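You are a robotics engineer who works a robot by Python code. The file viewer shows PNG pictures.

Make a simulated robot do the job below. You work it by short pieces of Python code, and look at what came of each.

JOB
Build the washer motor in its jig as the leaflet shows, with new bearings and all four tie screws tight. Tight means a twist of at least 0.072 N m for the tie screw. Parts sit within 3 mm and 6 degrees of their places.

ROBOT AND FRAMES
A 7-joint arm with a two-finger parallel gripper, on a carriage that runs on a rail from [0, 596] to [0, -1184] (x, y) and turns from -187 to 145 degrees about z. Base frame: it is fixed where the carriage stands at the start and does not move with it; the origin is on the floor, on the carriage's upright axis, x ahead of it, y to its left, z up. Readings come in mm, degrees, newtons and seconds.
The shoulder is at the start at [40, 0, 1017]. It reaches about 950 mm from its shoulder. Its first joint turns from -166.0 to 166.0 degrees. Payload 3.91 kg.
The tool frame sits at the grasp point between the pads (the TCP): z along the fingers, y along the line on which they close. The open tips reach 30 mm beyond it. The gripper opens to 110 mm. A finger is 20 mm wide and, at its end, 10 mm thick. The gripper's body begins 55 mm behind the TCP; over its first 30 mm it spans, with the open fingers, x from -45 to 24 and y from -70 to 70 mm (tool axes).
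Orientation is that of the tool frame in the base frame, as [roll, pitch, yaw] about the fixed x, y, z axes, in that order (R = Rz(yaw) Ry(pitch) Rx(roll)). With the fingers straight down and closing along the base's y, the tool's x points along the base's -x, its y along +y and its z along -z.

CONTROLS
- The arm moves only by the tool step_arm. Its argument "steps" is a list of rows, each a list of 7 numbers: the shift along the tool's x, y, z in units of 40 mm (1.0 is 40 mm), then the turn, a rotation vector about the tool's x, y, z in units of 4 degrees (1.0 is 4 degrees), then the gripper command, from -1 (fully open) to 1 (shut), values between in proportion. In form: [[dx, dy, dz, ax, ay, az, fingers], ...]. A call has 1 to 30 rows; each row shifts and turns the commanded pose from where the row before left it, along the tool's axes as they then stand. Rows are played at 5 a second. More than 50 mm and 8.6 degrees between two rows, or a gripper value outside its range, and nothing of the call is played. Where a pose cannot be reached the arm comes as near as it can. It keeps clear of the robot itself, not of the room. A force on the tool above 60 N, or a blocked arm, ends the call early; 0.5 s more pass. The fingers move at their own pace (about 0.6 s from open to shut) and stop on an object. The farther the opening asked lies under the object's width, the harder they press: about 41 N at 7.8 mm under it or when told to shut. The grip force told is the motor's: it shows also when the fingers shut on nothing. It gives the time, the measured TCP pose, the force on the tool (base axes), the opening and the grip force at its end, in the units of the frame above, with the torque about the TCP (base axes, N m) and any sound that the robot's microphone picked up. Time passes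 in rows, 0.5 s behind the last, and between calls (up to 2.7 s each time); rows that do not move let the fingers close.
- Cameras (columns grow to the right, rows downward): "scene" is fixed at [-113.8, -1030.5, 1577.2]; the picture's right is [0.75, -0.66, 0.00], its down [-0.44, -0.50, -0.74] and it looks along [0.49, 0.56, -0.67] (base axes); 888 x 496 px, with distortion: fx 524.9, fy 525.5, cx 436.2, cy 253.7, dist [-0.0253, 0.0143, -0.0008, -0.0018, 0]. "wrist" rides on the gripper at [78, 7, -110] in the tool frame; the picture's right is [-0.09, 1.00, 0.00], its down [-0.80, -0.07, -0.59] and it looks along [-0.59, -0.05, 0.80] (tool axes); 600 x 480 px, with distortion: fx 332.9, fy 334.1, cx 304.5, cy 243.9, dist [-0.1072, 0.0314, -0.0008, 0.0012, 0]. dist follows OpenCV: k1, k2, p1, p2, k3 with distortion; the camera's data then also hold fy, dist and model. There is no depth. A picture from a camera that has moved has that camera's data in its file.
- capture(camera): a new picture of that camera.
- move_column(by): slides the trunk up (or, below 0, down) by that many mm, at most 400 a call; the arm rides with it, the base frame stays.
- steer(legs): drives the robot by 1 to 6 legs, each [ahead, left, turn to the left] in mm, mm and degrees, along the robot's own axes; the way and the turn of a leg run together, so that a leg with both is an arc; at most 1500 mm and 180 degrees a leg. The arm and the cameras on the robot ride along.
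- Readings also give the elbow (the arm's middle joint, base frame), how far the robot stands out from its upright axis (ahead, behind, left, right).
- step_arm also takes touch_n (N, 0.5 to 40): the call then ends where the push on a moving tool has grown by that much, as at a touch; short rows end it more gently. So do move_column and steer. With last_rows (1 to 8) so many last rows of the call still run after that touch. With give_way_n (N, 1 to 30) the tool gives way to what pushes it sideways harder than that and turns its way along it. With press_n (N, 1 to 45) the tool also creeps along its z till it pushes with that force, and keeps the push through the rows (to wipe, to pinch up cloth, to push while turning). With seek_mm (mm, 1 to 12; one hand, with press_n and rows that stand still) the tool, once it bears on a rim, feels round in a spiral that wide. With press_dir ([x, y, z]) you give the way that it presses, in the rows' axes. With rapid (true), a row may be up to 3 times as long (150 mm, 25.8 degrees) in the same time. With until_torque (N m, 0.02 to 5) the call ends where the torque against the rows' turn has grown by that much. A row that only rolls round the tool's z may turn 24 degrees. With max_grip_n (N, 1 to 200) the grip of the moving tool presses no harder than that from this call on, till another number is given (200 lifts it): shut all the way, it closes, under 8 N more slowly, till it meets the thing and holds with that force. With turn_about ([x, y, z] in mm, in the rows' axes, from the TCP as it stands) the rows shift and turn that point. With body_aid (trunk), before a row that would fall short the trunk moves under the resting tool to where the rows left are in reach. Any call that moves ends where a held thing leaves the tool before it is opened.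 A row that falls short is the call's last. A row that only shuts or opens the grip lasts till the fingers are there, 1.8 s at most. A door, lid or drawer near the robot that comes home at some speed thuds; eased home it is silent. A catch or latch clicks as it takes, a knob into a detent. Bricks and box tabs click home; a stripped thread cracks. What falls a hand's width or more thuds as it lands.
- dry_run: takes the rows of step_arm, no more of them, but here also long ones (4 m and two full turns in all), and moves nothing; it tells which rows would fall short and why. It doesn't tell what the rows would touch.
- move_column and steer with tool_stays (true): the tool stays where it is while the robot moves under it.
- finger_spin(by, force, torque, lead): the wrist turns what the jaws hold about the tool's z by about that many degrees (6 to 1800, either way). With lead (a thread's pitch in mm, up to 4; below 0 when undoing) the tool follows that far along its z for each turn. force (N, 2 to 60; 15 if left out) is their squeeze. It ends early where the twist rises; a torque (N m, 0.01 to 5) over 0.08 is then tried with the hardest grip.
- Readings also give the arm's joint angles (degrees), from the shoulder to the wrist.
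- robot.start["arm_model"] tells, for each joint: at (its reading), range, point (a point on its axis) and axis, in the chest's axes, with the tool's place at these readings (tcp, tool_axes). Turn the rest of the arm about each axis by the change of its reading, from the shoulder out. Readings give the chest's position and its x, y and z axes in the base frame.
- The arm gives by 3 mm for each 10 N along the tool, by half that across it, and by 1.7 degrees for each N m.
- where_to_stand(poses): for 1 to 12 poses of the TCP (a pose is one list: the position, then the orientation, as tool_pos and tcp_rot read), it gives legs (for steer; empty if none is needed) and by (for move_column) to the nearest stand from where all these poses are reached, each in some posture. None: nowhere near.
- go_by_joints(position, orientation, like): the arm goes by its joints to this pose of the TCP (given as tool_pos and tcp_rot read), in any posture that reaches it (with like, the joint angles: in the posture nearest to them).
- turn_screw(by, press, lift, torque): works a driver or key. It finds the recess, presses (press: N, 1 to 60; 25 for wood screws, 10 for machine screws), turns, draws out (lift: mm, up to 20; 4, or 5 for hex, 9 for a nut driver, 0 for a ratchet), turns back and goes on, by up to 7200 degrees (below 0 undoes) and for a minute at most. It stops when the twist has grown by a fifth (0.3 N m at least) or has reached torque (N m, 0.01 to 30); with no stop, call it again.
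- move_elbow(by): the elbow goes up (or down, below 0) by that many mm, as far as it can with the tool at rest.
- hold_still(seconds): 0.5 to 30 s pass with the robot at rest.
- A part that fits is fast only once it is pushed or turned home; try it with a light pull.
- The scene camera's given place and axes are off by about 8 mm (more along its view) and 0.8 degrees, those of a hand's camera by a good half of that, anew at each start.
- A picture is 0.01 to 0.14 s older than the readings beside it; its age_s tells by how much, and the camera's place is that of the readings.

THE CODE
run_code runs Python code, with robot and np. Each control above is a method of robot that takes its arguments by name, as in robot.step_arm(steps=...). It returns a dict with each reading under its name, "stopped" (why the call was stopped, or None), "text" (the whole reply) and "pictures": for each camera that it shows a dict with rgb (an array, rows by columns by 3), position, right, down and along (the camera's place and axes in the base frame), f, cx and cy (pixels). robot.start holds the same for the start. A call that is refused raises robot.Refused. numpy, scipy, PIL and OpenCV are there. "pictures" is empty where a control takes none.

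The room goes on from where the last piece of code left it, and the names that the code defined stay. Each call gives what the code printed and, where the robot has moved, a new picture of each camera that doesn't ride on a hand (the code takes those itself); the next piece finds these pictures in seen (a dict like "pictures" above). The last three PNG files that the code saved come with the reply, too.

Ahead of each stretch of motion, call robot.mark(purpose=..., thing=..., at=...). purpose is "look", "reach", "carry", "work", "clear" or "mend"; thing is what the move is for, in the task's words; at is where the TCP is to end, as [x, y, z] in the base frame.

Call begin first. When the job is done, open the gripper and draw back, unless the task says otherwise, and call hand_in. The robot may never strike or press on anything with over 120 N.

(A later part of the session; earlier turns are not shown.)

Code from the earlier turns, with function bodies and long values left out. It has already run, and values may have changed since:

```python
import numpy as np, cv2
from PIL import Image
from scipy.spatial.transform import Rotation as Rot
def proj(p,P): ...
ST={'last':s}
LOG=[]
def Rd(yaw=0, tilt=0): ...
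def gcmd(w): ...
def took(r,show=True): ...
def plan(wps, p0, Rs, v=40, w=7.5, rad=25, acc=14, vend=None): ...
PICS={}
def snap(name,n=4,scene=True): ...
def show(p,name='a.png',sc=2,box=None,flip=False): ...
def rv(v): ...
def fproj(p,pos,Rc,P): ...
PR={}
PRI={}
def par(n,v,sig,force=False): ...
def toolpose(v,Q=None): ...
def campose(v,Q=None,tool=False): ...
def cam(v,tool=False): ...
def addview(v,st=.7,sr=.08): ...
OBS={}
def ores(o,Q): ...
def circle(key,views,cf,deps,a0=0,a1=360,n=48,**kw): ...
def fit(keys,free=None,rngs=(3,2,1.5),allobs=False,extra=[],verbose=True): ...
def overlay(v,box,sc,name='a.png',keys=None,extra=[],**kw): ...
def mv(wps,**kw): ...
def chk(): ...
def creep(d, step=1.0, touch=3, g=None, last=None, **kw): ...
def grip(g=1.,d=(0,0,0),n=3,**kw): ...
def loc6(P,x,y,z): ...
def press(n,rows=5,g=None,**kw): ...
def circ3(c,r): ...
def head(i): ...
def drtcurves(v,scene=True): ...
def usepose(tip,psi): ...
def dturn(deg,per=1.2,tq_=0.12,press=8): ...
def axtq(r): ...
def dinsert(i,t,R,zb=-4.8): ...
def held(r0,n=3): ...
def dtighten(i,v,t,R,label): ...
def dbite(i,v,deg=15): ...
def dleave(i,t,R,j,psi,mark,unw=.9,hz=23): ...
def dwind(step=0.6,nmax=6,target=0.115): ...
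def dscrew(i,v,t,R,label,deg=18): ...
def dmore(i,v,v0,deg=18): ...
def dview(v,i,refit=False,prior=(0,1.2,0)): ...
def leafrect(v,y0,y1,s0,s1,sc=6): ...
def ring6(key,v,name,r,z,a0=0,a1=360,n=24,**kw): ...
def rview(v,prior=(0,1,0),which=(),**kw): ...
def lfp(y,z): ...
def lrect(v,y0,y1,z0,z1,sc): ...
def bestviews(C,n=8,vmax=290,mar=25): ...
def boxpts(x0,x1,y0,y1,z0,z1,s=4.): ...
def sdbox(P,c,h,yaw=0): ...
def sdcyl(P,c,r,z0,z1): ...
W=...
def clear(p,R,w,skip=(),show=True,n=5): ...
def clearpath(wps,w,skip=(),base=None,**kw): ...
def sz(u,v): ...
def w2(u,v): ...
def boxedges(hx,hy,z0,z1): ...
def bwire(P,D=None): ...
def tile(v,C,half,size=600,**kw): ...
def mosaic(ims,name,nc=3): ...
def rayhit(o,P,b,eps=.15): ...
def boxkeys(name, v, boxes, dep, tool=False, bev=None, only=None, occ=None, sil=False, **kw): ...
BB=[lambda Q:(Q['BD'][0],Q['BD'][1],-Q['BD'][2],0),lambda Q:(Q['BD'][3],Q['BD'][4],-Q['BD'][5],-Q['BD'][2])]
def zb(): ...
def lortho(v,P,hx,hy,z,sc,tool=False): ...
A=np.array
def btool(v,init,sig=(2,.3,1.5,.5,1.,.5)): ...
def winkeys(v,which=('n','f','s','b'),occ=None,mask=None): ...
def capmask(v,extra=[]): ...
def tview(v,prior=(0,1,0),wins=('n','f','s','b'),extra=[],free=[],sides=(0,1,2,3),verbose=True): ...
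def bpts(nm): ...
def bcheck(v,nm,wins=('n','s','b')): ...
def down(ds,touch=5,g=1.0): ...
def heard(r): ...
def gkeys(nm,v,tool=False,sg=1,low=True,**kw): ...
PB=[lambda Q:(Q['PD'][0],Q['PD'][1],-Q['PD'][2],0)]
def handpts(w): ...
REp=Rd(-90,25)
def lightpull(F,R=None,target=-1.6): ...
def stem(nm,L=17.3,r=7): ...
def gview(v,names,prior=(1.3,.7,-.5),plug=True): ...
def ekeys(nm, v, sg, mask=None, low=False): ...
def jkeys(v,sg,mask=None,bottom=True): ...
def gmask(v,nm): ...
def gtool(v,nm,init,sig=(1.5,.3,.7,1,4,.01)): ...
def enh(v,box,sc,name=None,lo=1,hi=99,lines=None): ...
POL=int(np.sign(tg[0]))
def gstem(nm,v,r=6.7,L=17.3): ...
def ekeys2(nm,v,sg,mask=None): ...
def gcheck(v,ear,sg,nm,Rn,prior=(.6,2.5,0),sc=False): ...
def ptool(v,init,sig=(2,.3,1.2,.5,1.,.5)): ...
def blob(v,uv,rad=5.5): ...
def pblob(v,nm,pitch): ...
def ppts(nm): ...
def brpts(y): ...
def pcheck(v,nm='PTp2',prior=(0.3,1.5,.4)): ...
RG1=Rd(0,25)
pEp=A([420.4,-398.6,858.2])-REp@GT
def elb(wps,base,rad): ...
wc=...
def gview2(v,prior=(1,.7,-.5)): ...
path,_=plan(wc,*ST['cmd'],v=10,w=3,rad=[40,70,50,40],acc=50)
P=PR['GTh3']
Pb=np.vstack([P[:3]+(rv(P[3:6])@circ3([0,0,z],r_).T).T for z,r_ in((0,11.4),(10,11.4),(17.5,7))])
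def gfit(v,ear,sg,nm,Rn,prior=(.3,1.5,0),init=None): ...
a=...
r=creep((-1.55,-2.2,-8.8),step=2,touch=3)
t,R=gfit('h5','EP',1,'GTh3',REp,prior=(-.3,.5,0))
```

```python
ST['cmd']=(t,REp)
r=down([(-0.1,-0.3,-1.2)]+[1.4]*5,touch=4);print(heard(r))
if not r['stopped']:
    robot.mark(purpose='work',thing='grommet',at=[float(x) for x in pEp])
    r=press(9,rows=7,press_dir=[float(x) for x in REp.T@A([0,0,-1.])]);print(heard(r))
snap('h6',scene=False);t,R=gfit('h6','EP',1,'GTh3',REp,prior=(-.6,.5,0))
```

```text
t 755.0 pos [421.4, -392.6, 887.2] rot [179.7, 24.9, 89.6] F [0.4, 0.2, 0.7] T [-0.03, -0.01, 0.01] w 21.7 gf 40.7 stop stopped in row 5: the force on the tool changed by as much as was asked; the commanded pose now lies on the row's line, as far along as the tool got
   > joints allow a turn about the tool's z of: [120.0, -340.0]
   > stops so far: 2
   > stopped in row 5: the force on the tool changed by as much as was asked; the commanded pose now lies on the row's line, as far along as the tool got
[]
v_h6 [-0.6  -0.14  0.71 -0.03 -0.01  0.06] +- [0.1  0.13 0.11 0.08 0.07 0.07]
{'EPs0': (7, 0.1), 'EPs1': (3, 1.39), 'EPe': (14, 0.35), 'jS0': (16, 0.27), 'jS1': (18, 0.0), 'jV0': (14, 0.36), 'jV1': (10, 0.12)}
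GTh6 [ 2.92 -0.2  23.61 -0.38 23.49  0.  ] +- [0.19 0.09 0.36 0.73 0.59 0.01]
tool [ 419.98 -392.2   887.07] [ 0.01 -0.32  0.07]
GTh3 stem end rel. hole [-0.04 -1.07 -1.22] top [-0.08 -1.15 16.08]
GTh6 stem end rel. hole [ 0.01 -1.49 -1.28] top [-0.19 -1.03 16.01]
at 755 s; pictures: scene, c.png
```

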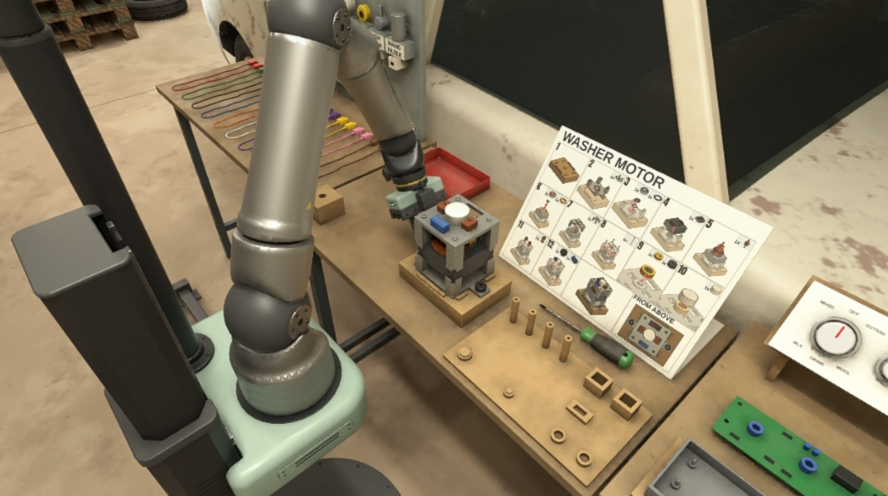

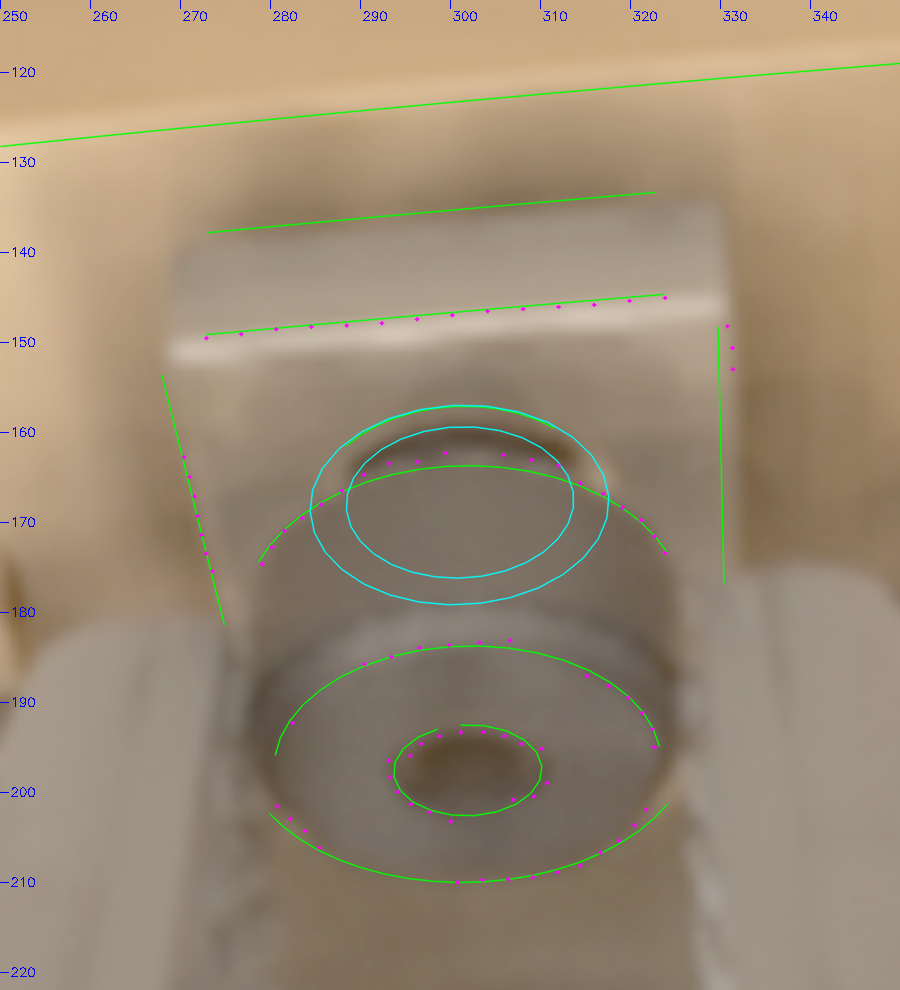

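```python
ST['cmd']=(t,REp)
r=down([(0,0.9,0)]+[1.0]*4,touch=4);print(heard(r))
if not r['stopped']:
    robot.mark(purpose='work',thing='grommet',at=[float(x) for x in pEp])
    r=press(9,rows=7,press_dir=[float(x) for x in REp.T@A([0,0,-1.])]);print(heard(r))
snap('h7',scene=False);t,R=gfit('h7','EP',1,'GTh3',REp,prior=(-.6,.3,0))
```

```text
t 756.3 pos [421.2, -392.2, 887.3] rot [179.7, 25.2, 89.6] F [-0.5, -1.4, 0.8] T [-0.01, 0.03, 0.02] w 21.7 gf 41.8 stop stopped in row 4: the force on the tool changed by as much as was asked; the commanded pose now lies on the row's line, as far along as the tool got
   > joints allow a turn about the tool's z of: [120.0, -340.0]
   > stops so far: 2
   > stopped in row 4: the force on the tool changed by as much as was asked; the commanded pose now lies on the row's line, as far along as the tool got
[]
v_h7 [-1.05 -0.15 -1.42 -0.03 -0.03  0.05] +- [0.09 0.13 0.11 0.08 0.07 0.07]
{'EPs0': (9, 0.03), 'EPs1': (9, 1.3), 'EPe': (14, 0.4), 'jS0': (14, 0.2), 'jS1': (19, 0.01), 'jV0': (14, 0.29), 'jV1': (9, 0.07)}
GTh7 [ 2.93 -0.18 23.63 -0.23 23.08  0.  ] +- [0.19 0.09 0.36 0.73 0.57 0.01]
tool [ 419.73 -391.9   887.22] [-0.22 -0.34  0.16]
GTh3 stem end rel. hole [-0.25 -0.93 -1.04] top [-0.3  -0.93 16.26]
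GTh7 stem end rel. hole [-0.22 -1.46 -1.13] top [-0.39 -0.82 16.16]
at 756 s; pictures: scene, c.png
```

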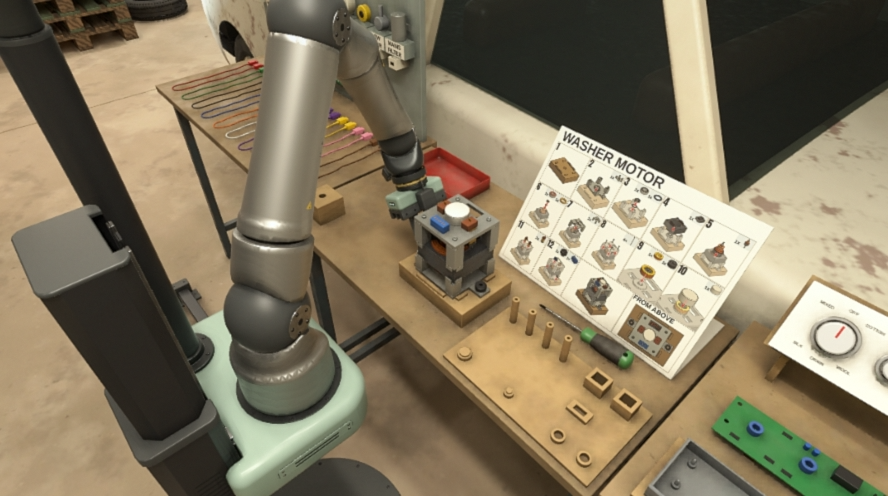

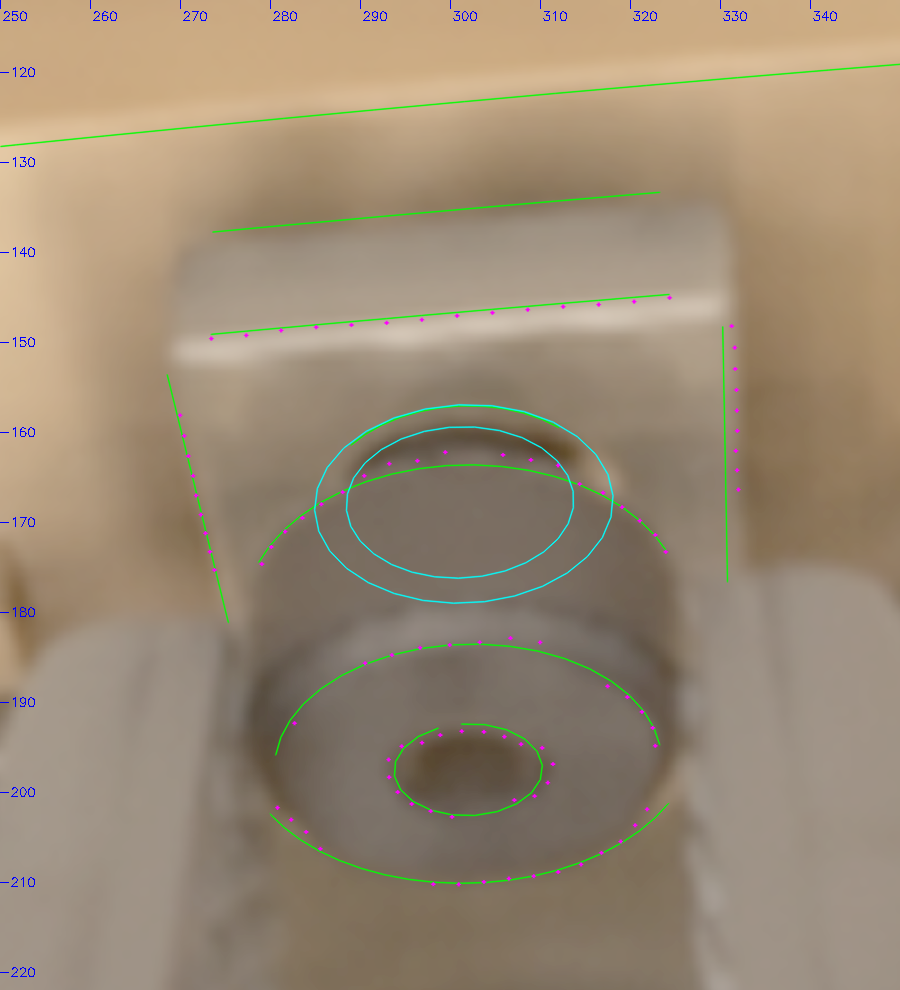

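```python
r=took(robot.hold_still(seconds=1.0))
ims=[enh(v,(262,128,342,190),11,lo=2,hi=98) for v in('g6','g7','h5','h7')]
Image.fromarray(np.vstack([np.hstack(ims[:2]),np.hstack(ims[2:])])).save('a.png')
for v in('h3','h5','h6','h7','g6','g7'):
    g=PICS[v]['rgb'].astype(float).mean(2);print(v,[int(g[r_,300:305].mean()) for r_ in range(140,170)])
c=cam('h7');e=loc6(PR['EP'],0,7.5,0);print(proj(c,[e,e+[0,1,0],e+[0,0,1],e+[1,0,0]])-proj(c,e))
for l in LOG[-6:]: print(l['time'],l['tool_pos'],l['tcp_rot'],l['wrist_force'],l.get('ft_torque'))
```

```text
t 757.3 pos [419.8, -392.3, 887.3] rot [-179.9, 25.1, 90.0] F [-0.8, -4.1, 0.8] T [-0.11, -0.03, 0.0] w 21.7 gf 40.8 stop None
   > mean force: [0.19, -2.29, 0.57]
   > stops so far: 2
h3 [85, 86, 86, 87, 87, 89, 89, 89, 89, 88, 86, 84, 81, 78, 74, 68, 61, 54, 46, 36, 21, 8, 5, 8, 16, 18, 18, 18, 19, 20]
h5 [86, 88, 98, 118, 125, 107, 86, 80, 77, 74, 70, 65, 61, 55, 39, 23, 20, 20, 21, 21, 25, 29, 36, 45, 42, 41, 42, 43, 42, 43]
h6 [75, 79, 81, 84, 87, 89, 95, 117, 135, 112, 82, 70, 63, 56, 51, 47, 46, 47, 43, 30, 19, 19, 31, 42, 41, 40, 41, 41, 42, 42]
h7 [75, 78, 81, 84, 87, 89, 94, 117, 137, 120, 93, 78, 68, 59, 52, 48, 46, 49, 46, 33, 21, 20, 31, 41, 39, 38, 39, 40, 40, 40]
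g6 [83, 86, 90, 102, 115, 118, 110, 100, 95, 90, 85, 77, 69, 63, 54, 38, 29, 30, 29, 24, 18, 18, 32, 47, 43, 41, 41, 42, 42, 42]
g7 [101, 95, 89, 83, 79, 73, 64, 62, 66, 68, 72, 77, 80, 83, 85, 88, 93, 106, 116, 109, 89, 76, 72, 62, 42, 32, 32, 33, 34, 35]
[[ 0.    0.  ]
 [-0.21 -1.53]
 [ 0.07  1.68]
 [ 2.21 -0.19]]
747.1 [325.6, -826.8, 848.2] [179.8, 25.0, 179.9] [0.1, 0.4, 0.0] [0.01, -0.03, -0.02]
752.2 [422.8, -388.8, 899.4] [179.7, 24.9, 89.6] [0.9, 0.1, 0.5] [0.02, 0.03, 0.02]
753.5 [420.3, -392.7, 891.3] [179.7, 24.9, 89.6] [-0.2, -0.4, 0.2] [0.03, 0.02, 0.01]
755.0 [421.4, -392.6, 887.2] [179.7, 24.9, 89.6] [0.4, 0.2, 0.7] [-0.03, -0.01, 0.01]
756.3 [421.2, -392.2, 887.3] [179.7, 25.2, 89.6] [-0.5, -1.4, 0.8] [-0.01, 0.03, 0.02]
757.3 [419.8, -392.3, 887.3] [-179.9, 25.1, 90.0] [-0.8, -4.1, 0.8] [-0.11, -0.03, 0.0]
at 757 s; pictures: scene, a.png
```

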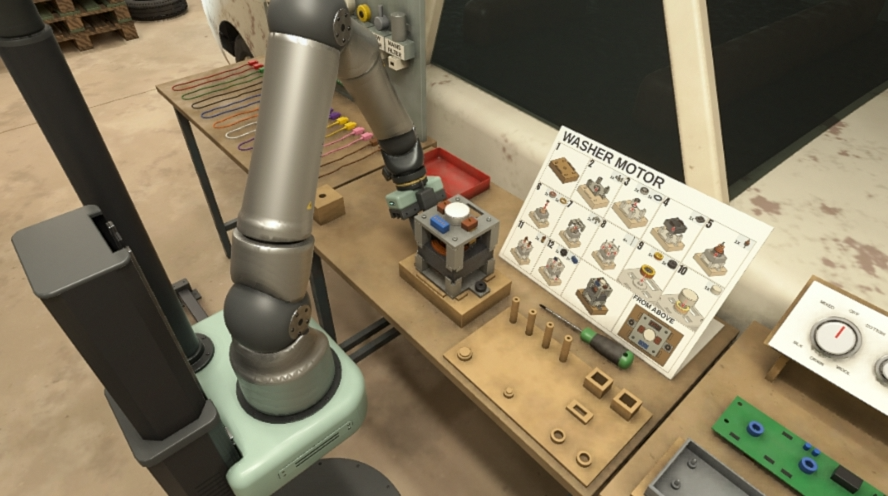

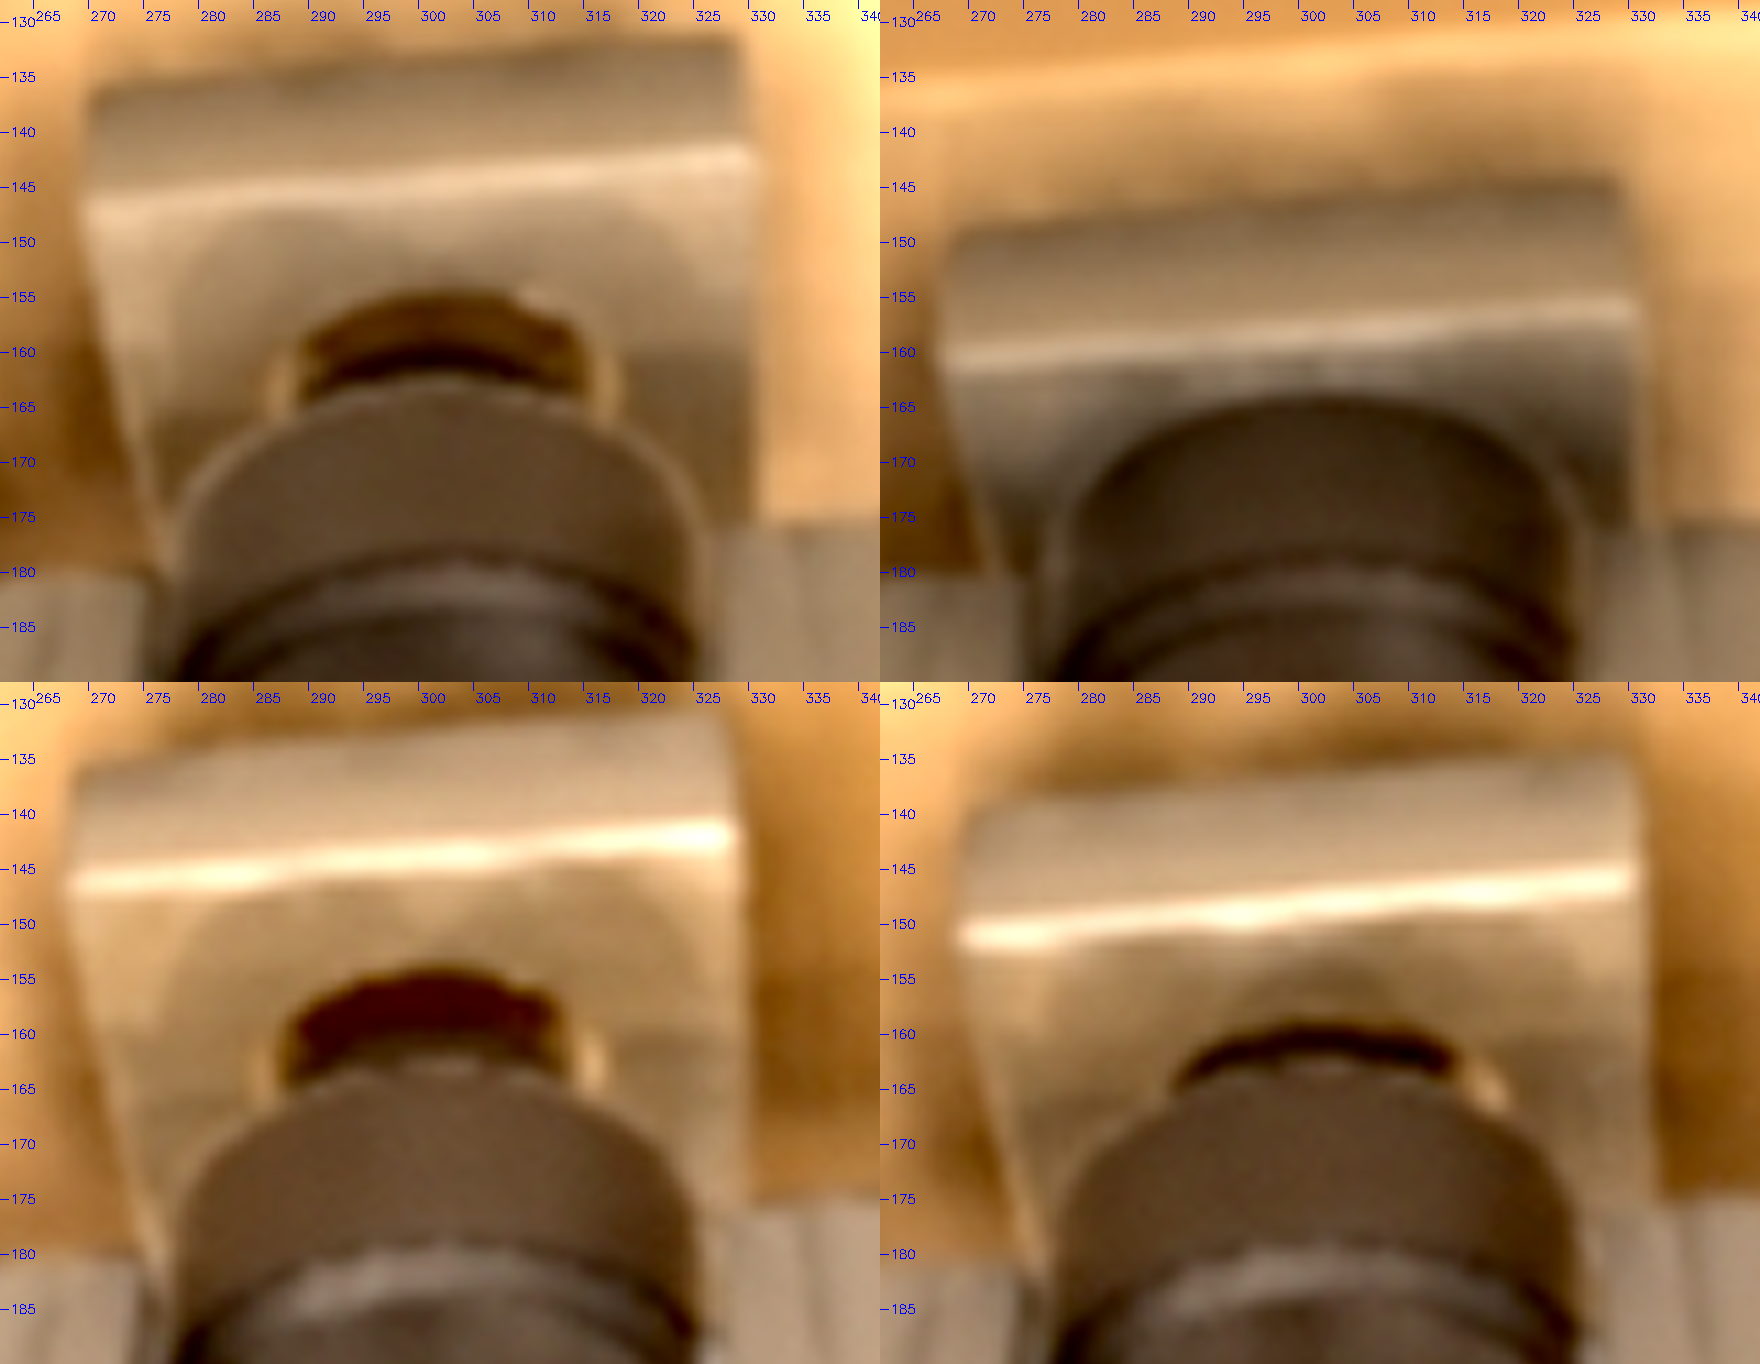

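```python
ST['cmd']=(t,REp)
r=down([(0.1,-0.8,0),(0.1,-0.7,0)]+[1.0]*4,touch=5);print(heard(r))
if not r['stopped']:
    robot.mark(purpose='work',thing='grommet',at=[float(x) for x in pEp])
    r=press(9,rows=7,press_dir=[float(x) for x in REp.T@A([0,0,-1.])]);print(heard(r))
snap('h8',scene=False);t,R=gfit('h8','EP',1,'GTh3',REp,prior=(-.6,0,0))
```

```text
t 758.8 pos [421.4, -393.1, 887.8] rot [-179.8, 24.9, 89.9] F [0.0, 0.1, 0.4] T [0.0, 0.06, 0.0] w 21.7 gf 41.0 stop stopped in row 5: the force on the tool changed by as much as was asked; the commanded pose now lies on the row's line, as far along as the tool got
   > joints allow a turn about the tool's z of: [120.0, -340.0]
   > stops so far: 2
   > stopped in row 5: the force on the tool changed by as much as was asked; the commanded pose now lies on the row's line, as far along as the tool got
[]
v_h8 [-1.37  0.63 -0.12 -0.02 -0.    0.07] +- [0.1  0.13 0.11 0.08 0.07 0.07]
{'EPs0': (9, 0.33), 'EPs1': (2, 0.52), 'EPe': (14, 0.44), 'jS0': (17, 0.25), 'jS1': (16, 0.08), 'jV0': (14, 0.33), 'jV1': (9, 0.19)}
GTh8 [ 2.91 -0.25 23.62 -0.28 23.34  0.  ] +- [0.19 0.09 0.36 0.71 0.57 0.01]
tool [ 420.61 -392.36  886.94] [-0.01  0.03  0.03]
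GTh3 stem end rel. hole [ 0.35 -1.24 -1.35] top [ 0.42 -1.31 15.95]
GTh8 stem end rel. hole [ 0.33 -1.72 -1.42] top [ 0.26 -1.21 15.87]
at 759 s; pictures: scene, c.png
```

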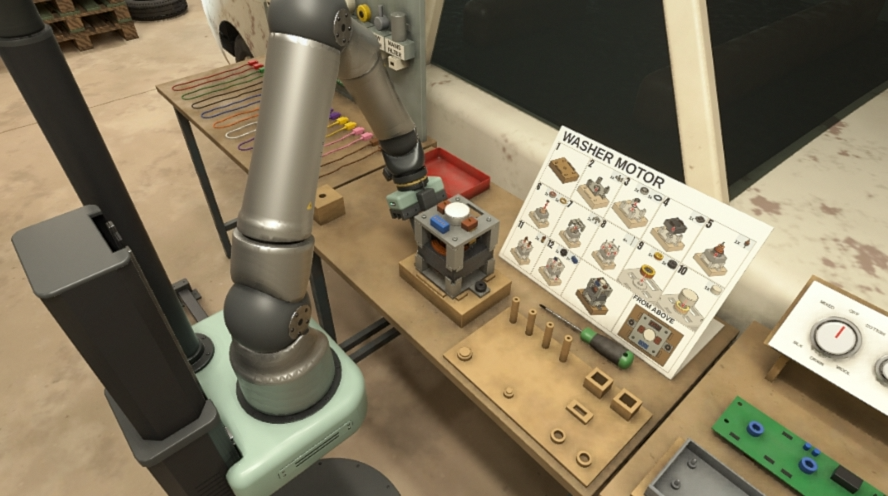

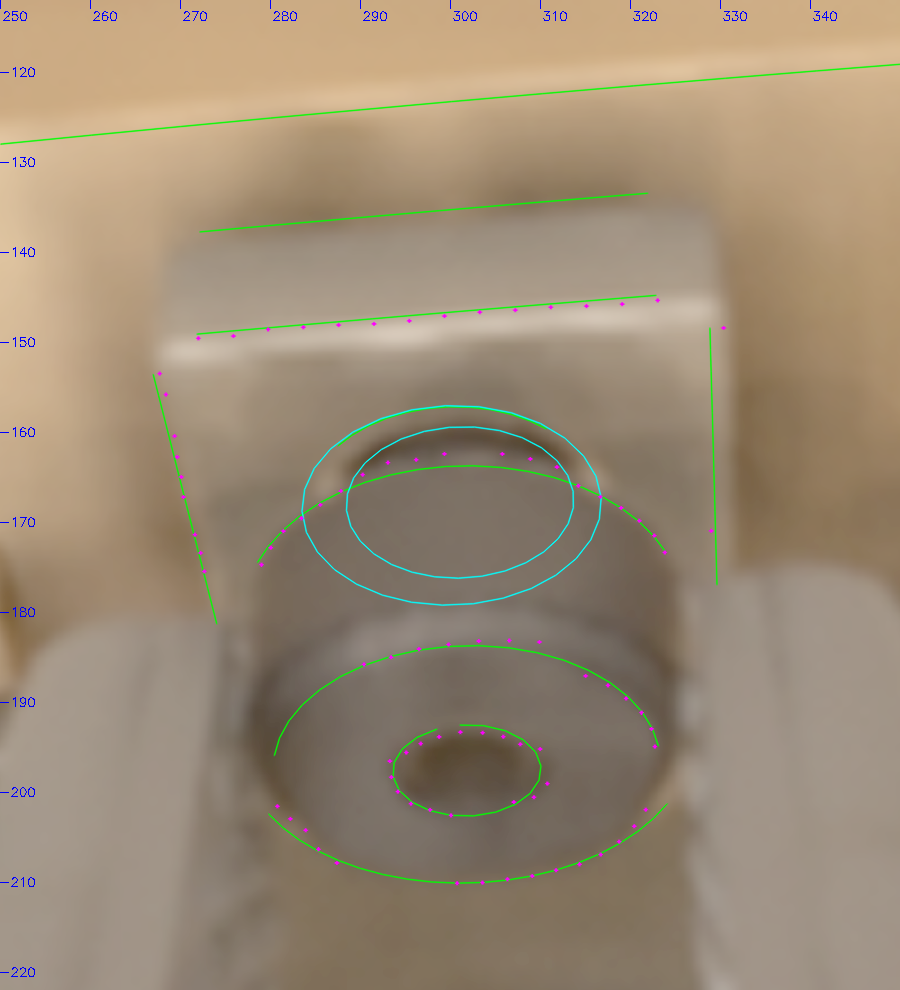

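```python
robot.mark(purpose='work',thing='grommet',at=[float(x) for x in pEp])
r=press(9,rows=4,seek_mm=2,press_dir=[float(x) for x in REp.T@A([0,0,-1.])]);print(r['text'])
snap('h9',scene=False);t,R=gfit('h9','EP',1,'GTh3',REp,prior=(-.8,0,0))
```

```text
t 761.0 pos [421.3, -393.3, 881.8] rot [179.9, 25.2, 89.7] F [0.4, 0.6, 0.0] T [-0.03, 0.03, 0.0] w 21.7 gf 41.2 stop stopped in row 4: it sank and bears again, or is held from two sides; the commanded pose is now the measured one
   > mean force: [0.55, -1.18, 4.73]
   > joints allow a turn about the tool's z of: [120.0, -340.0]
   > the tool went since the first touch: [0.0, -0.3, -0.8]
   > heard: snap
   > stops so far: 2
   > stopped in row 4: it sank and bears again, or is held from two sides; the commanded pose is now the measured one
time: 761.0
tool_pos: [421.3, -393.3, 881.8]
tcp_rot: [179.9, 25.2, 89.7]
wrist_force: [0.4, 0.6, 0.0]
mean force: [0.55, -1.18, 4.73]
ft_torque: [-0.03, 0.03, 0.0]
grip_width: 21.7
grasp_force: 41.2
joint angles: [-24.5, 25.6, 2.1, 121.3, -31.0, 49.5, 140.8]
elbow: [219.4, -413.9, 1346.8]
joints allow a turn about the tool's z of: [120.0, -340.0]
the tool went since the first touch: [0.0, -0.3, -0.8]
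trunk travel left (down, up): [-467.0, 123.0]
robot x, y, heading: [-0.5, -496.2, 0.4]
stands out: [481.0, 209.0, 1304.0, 897.0]
chest position: [-0.2, -497.4, 1021.2]
chest axes: [[1.0, 0.0058, 0.0], [-0.0058, 1.0, 0.0], [0.0, 0.0, 1.0]]
heard: snap
stops so far: 2
stopped in row 4: it sank and bears again, or is held from two sides; the commanded pose is now the measured one
v_h9 [-0.51  0.95  0.86 -0.02 -0.01  0.06] +- [0.1  0.12 0.11 0.08 0.07 0.07]
{'EPs0': (2, 0.5), 'EPs1': (4, 1.34), 'EPe': (11, 0.6), 'jS0': (14, 0.24), 'jS1': (19, -0.01), 'jV0': (14, 0.26), 'jV1': (11, 0.19)}
GTh9 [ 3.02 -0.28 23.55  0.02 23.36 -0.  ] +- [0.19 0.09 0.36 0.72 0.56 0.01]
tool [ 420.55 -393.02  880.88] [-0.1  -0.05 -0.08]
GTh3 stem end rel. hole [ 0.33 -1.97 -7.39] top [ 0.37 -2.01  9.91]
GTh9 stem end rel. hole [ 0.19 -2.3  -7.45] top [ 0.18 -1.78  9.85]
at 761 s; pictures: scene, c.png
```

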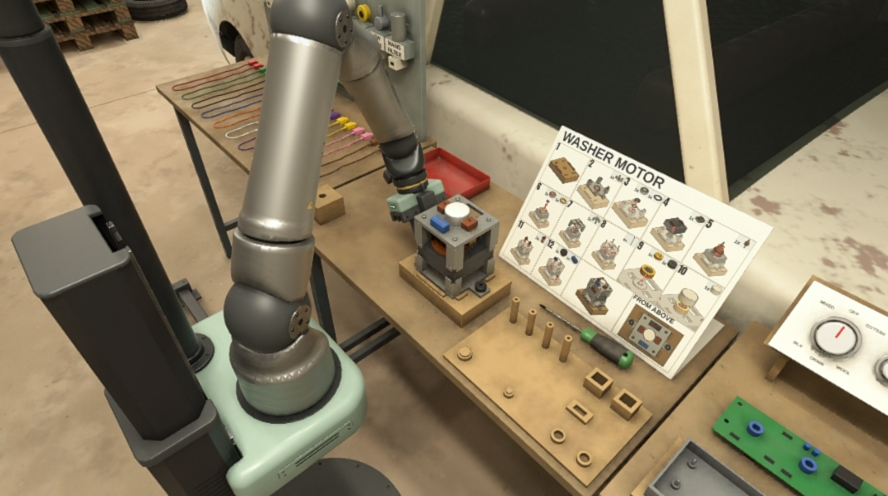

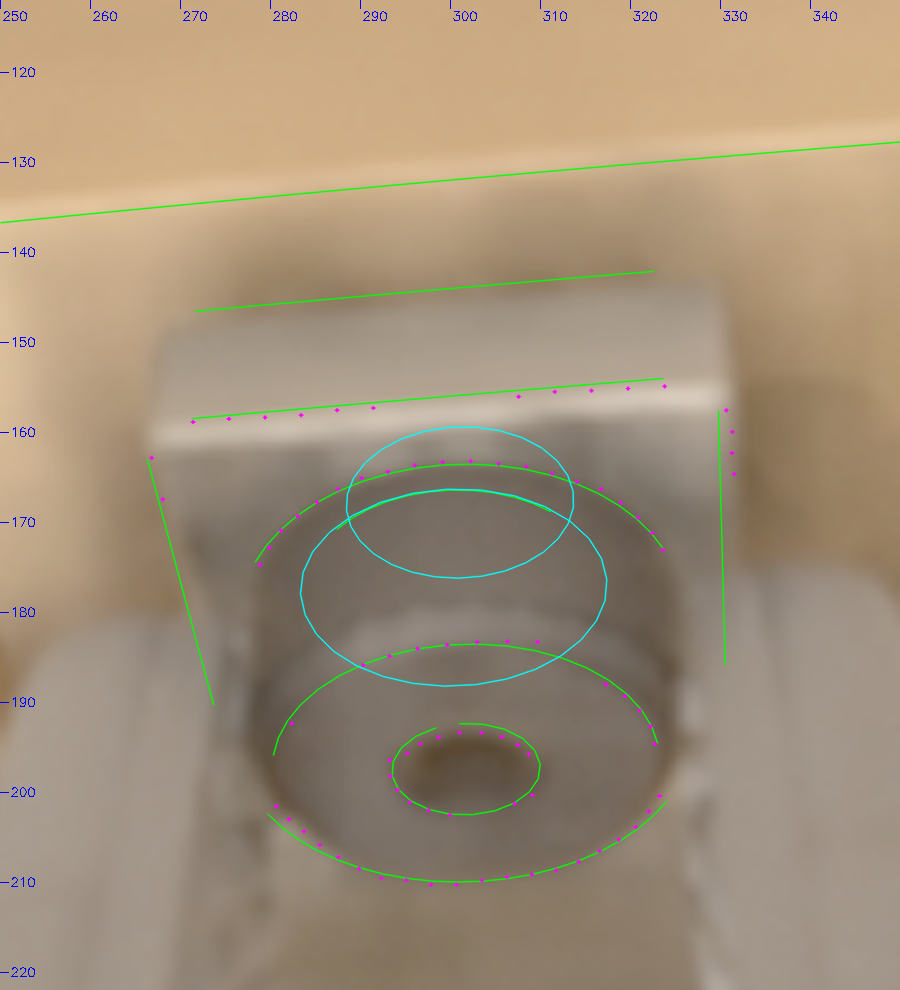

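```python
ST['cmd']=(t,REp)
r=lightpull(1.5,R=REp)
```

```text
up 0.41 [0.15, 0.0, 0.21] 22.3 []
  up 0.62 [0.08, 0.58, -3.33] 22.3 []
at 763 s; pictures: scene
```

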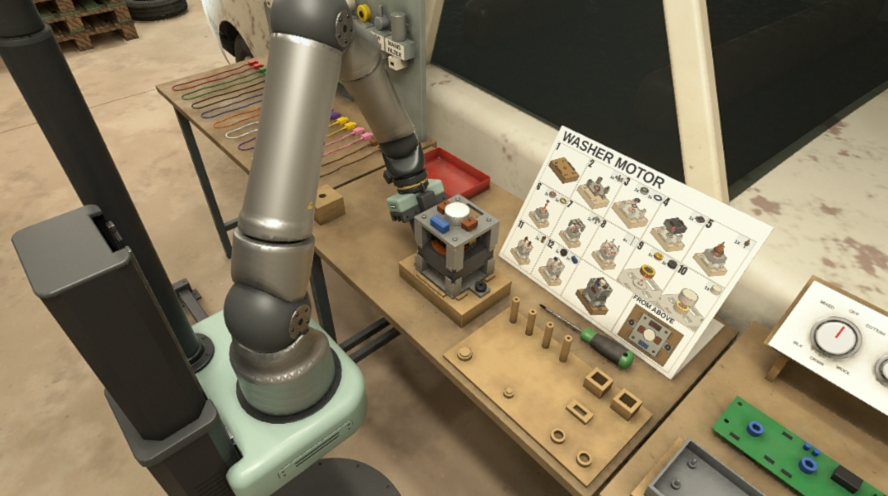

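```python
W['gp']=lambda P:sdcyl(P,(420.4,-400),11.4,848,858.4)
RF=Rd(-90,10);pF=A([420,-355,1125.])
robot.mark(purpose='clear',thing='grommet',at=[float(x) for x in pF])
r=grip(gcmd(32),n=3);h=heard(r);print(h)
if not h:
    t,R=toolpose('h9');ST['cmd']=(t+[0,0,1],REp)
    wp=[(t+[0,30,62],REp),(pF,RF)]
    clearpath(wp,32,rad=[30]);clear(t+[0,33,110],Rd(-90,21),110)
    r=mv(wp,rad=[30],v=36,w_open=110,gat=1.25,max_grip_n=200,tail=2);print(heard(r))
    snap('z1')
    show(PICS['z1'],'a.png',2.5,(100,0,500,320));show(PICS['S_z1'],'b.png',7,(390,170,530,330))
```

```text
t 763.8 pos [421.9, -392.5, 882.4] rot [179.9, 25.2, 89.7] F [-0.1, 0.3, 0.1] T [-0.03, 0.0, -0.03] w 31.4 gf 0.0 stop None
   > mean force: [-0.12, -0.31, -0.66]
   > joints allow a turn about the tool's z of: [120.0, -340.0]
   > stops so far: 2
[]
   gp (5.8, 'tip', [421.0, -389.0, 891.0])
   motor (6.8, 'tip', [421.0, -389.0, 891.0])
   ears (11.5, 'tip', [421.0, -389.0, 891.0])
   jig (19.6, 'tip', [421.0, -389.0, 891.0])
   bA (28.5, 'box', [421.0, -389.0, 891.0])
   heads (34.3, 'house', [421.0, -389.0, 891.0])
[(37.0, 'tip', 'motor'), (48.6, 'tip', 'heads'), (49.9, 'fing', 'motor'), (59.1, 'fing', 'heads'), (66.2, 'tip', 'bA')]
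t 766.3 pos [420.6, -354.5, 1124.9] rot [180.0, 10.3, 89.7] F [0.3, 0.2, 0.3] T [0.01, -0.01, 0.0] w 109.6 gf 0.0 stop None
   > mean force: [0.11, 0.08, 0.21]
   > joints allow a turn about the tool's z of: [50.0, -290.0]
   > stops so far: 2
[]
at 766 s; pictures: scene, a.png, b.png
```

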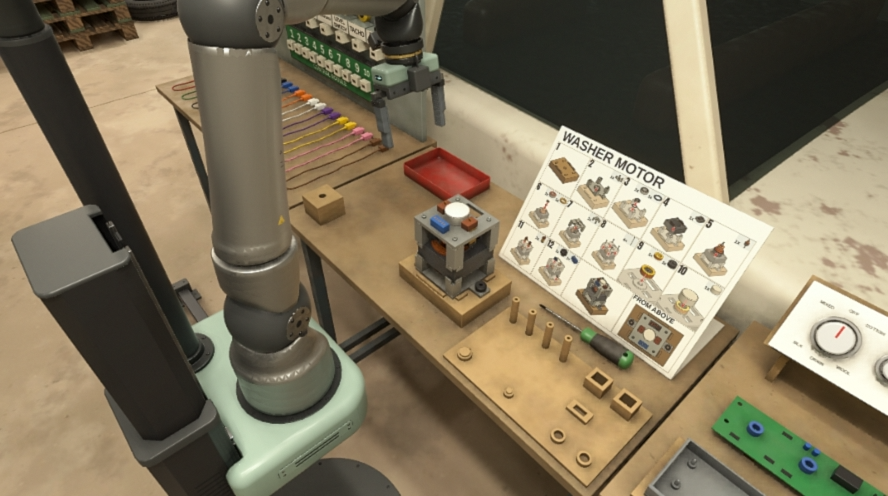

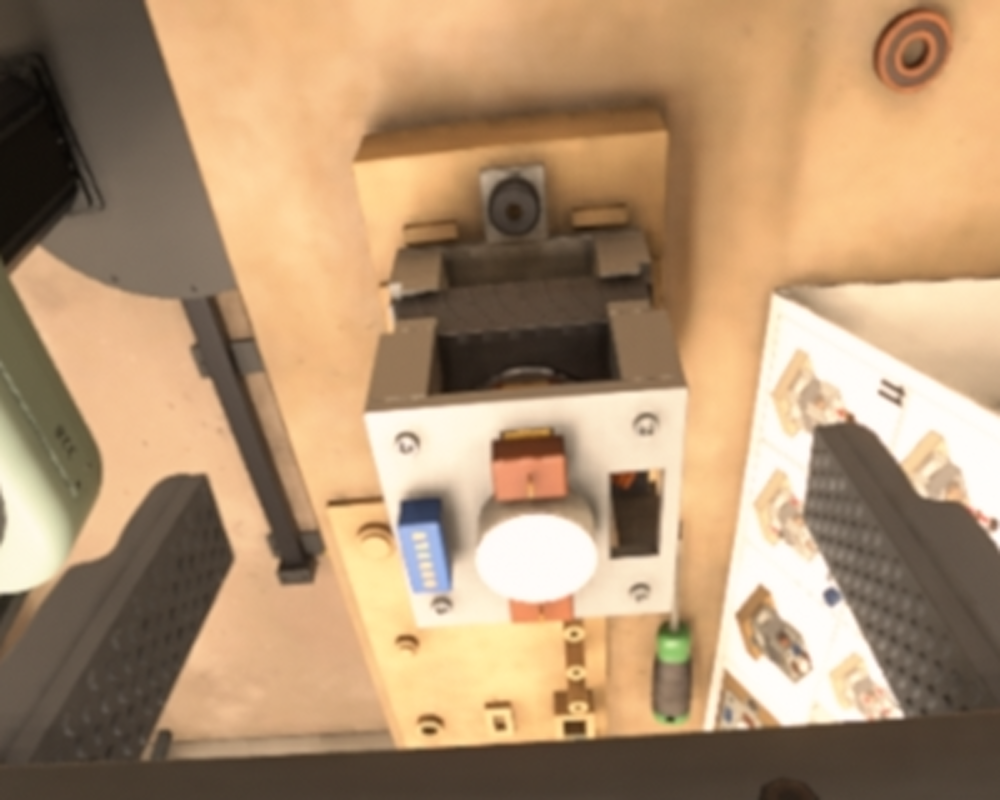

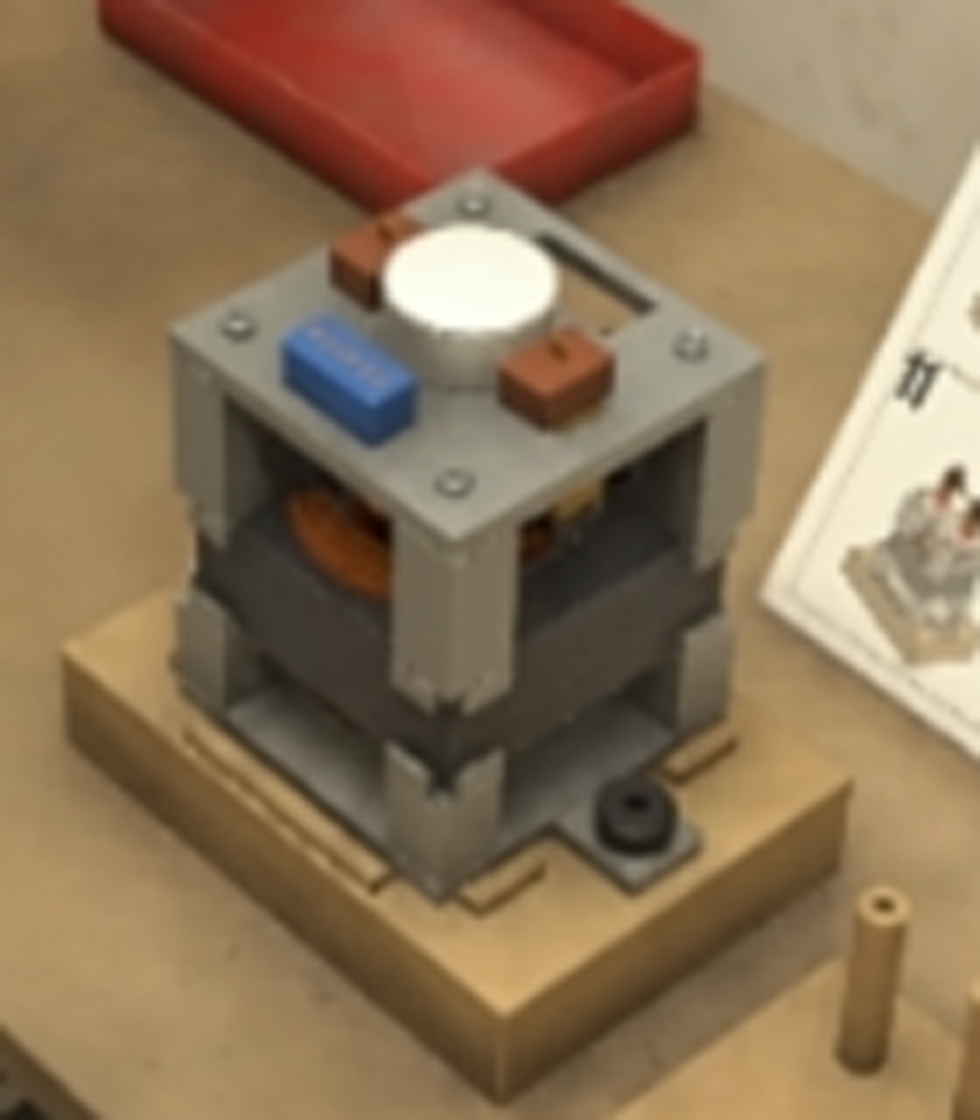

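```python
print([(l['time'],heard(l)[0]) for l in LOG if 'heard' in l['text']])
v='z1';addview(v);PR['v_z1'][:3]=(0,1,0)
ex=[(brpts(-506),False),(brpts(-440),False),(A([[378.8+a*9,-473+b*19,z] for a in(-1,1) for b in(-1,1) for z in(973,992)]),False)]
ks=tview(v,prior=(0,1,0),wins=('b',),extra=ex)
par('PLf',[378.8,-473,990.3,0,0,90],A([2,2,.7,.05,.05,4]),force=True)
par('BAf',[420.65,-440,987.9,0,0,0],A([2,2,.7,.05,.05,4]),force=True);par('BBf',[420.6,-506.05,987.9,0,0,0],A([2,2,.7,.05,.05,4]),force=True)
par('GPf',[420.1,-399.3,858.3,0,0,0],A([2,2,.5,.1,.1,.01]),force=True);par('GMf',[419.8,-546,858.3,0,0,0],A([2,2,.5,.1,.1,.01]),force=True)
par('CAPf',[420.6,-473,993.6,22.4],A([2,2,.7,.2]),force=True)
occ=lambda vv,X:~capmask(vv)(fproj(PICS[vv],*campose(vv),X))
for rg in[(2.5,2),(1.5,1.5)]:
    kk=boxkeys('PLf','z1',PB,['PD'],bev=[.8])+boxkeys('PLf','S_z1',PB,['PD'],bev=[.8])+boxkeys('BAf','z1',BB[:1],['BD'],bev=[1])+boxkeys('BBf','S_z1',BB[:1],['BD'],bev=[1])
    kk+=gkeys('GPf','z1')+gkeys('GMf','S_z1')+circle('CAPf',['z1','S_z1'],lambda Q:Q['CAPf'],['CAPf'],pol=-1)
    fit(kk,free=['PLf','BAf','BBf','GPf','GMf','CAPf'],rngs=rg,verbose=False)
for n in('CAPf','PLf','BAf','BBf','GPf','GMf'): print(n,PR[n][:3]-PR['RS2'][:3],PR[n][3:])
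a=PICS['S_start']['rgb'];b=PICS['S_z1']['rgb']
Image.fromarray(np.vstack([cv2.resize(a,None,fx=1.7,fy=1.7),cv2.resize(b,None,fx=1.7,fy=1.7)])).save('a.png')
d=np.abs(a.astype(float)/a.mean()-b.astype(float)/b.mean()).max(2);Image.fromarray(cv2.resize(np.clip(d*400,0,255).astype(np.uint8),None,fx=1.7,fy=1.7)).save('b.png')
Image.fromarray(np.hstack([overlay('z1',(230,50,390,260),5,None,keys=kk+ks),overlay('S_z1',(405,180,510,320),7.5,None,keys=kk)])).save('c.png')
```

```text
[(607.9, 'heard: snap'), (608.6, 'heard: pop'), (613.8, 'heard: snap'), (646.8, 'heard: snap'), (670.4, 'heard: snap'), (689.5, 'heard: snap'), (691.0, 'heard: pop'), (699.8, 'heard: snap'), (700.9, 'heard: pop'), (703.1, 'heard: snap'), (721.1, 'heard: snap'), (738.2, 'heard: snap'), (761.0, 'heard: snap')]
v_z1 [ 0.78  0.62 -0.49  0.06  0.    0.08] +- [0.26 0.32 0.38 0.07 0.07 0.07]
CAPf [ 0.11 -0.79 20.01] [22.48]
PLf [-41.88  -0.52  15.82] [-0.    0.   89.09]
BAf [-0.01 32.72 14.01] [-0.   -0.   -2.05]
BBf [  0.29 -34.78  13.9 ] [-0.    0.    0.07]
GPf [  -0.11   74.6  -115.52] [ 0. -0.  0.]
GMf [  -0.28  -74.15 -115.55] [ 0.  0. -0.]
at 766 s; pictures: a.png, b.png, c.png
```

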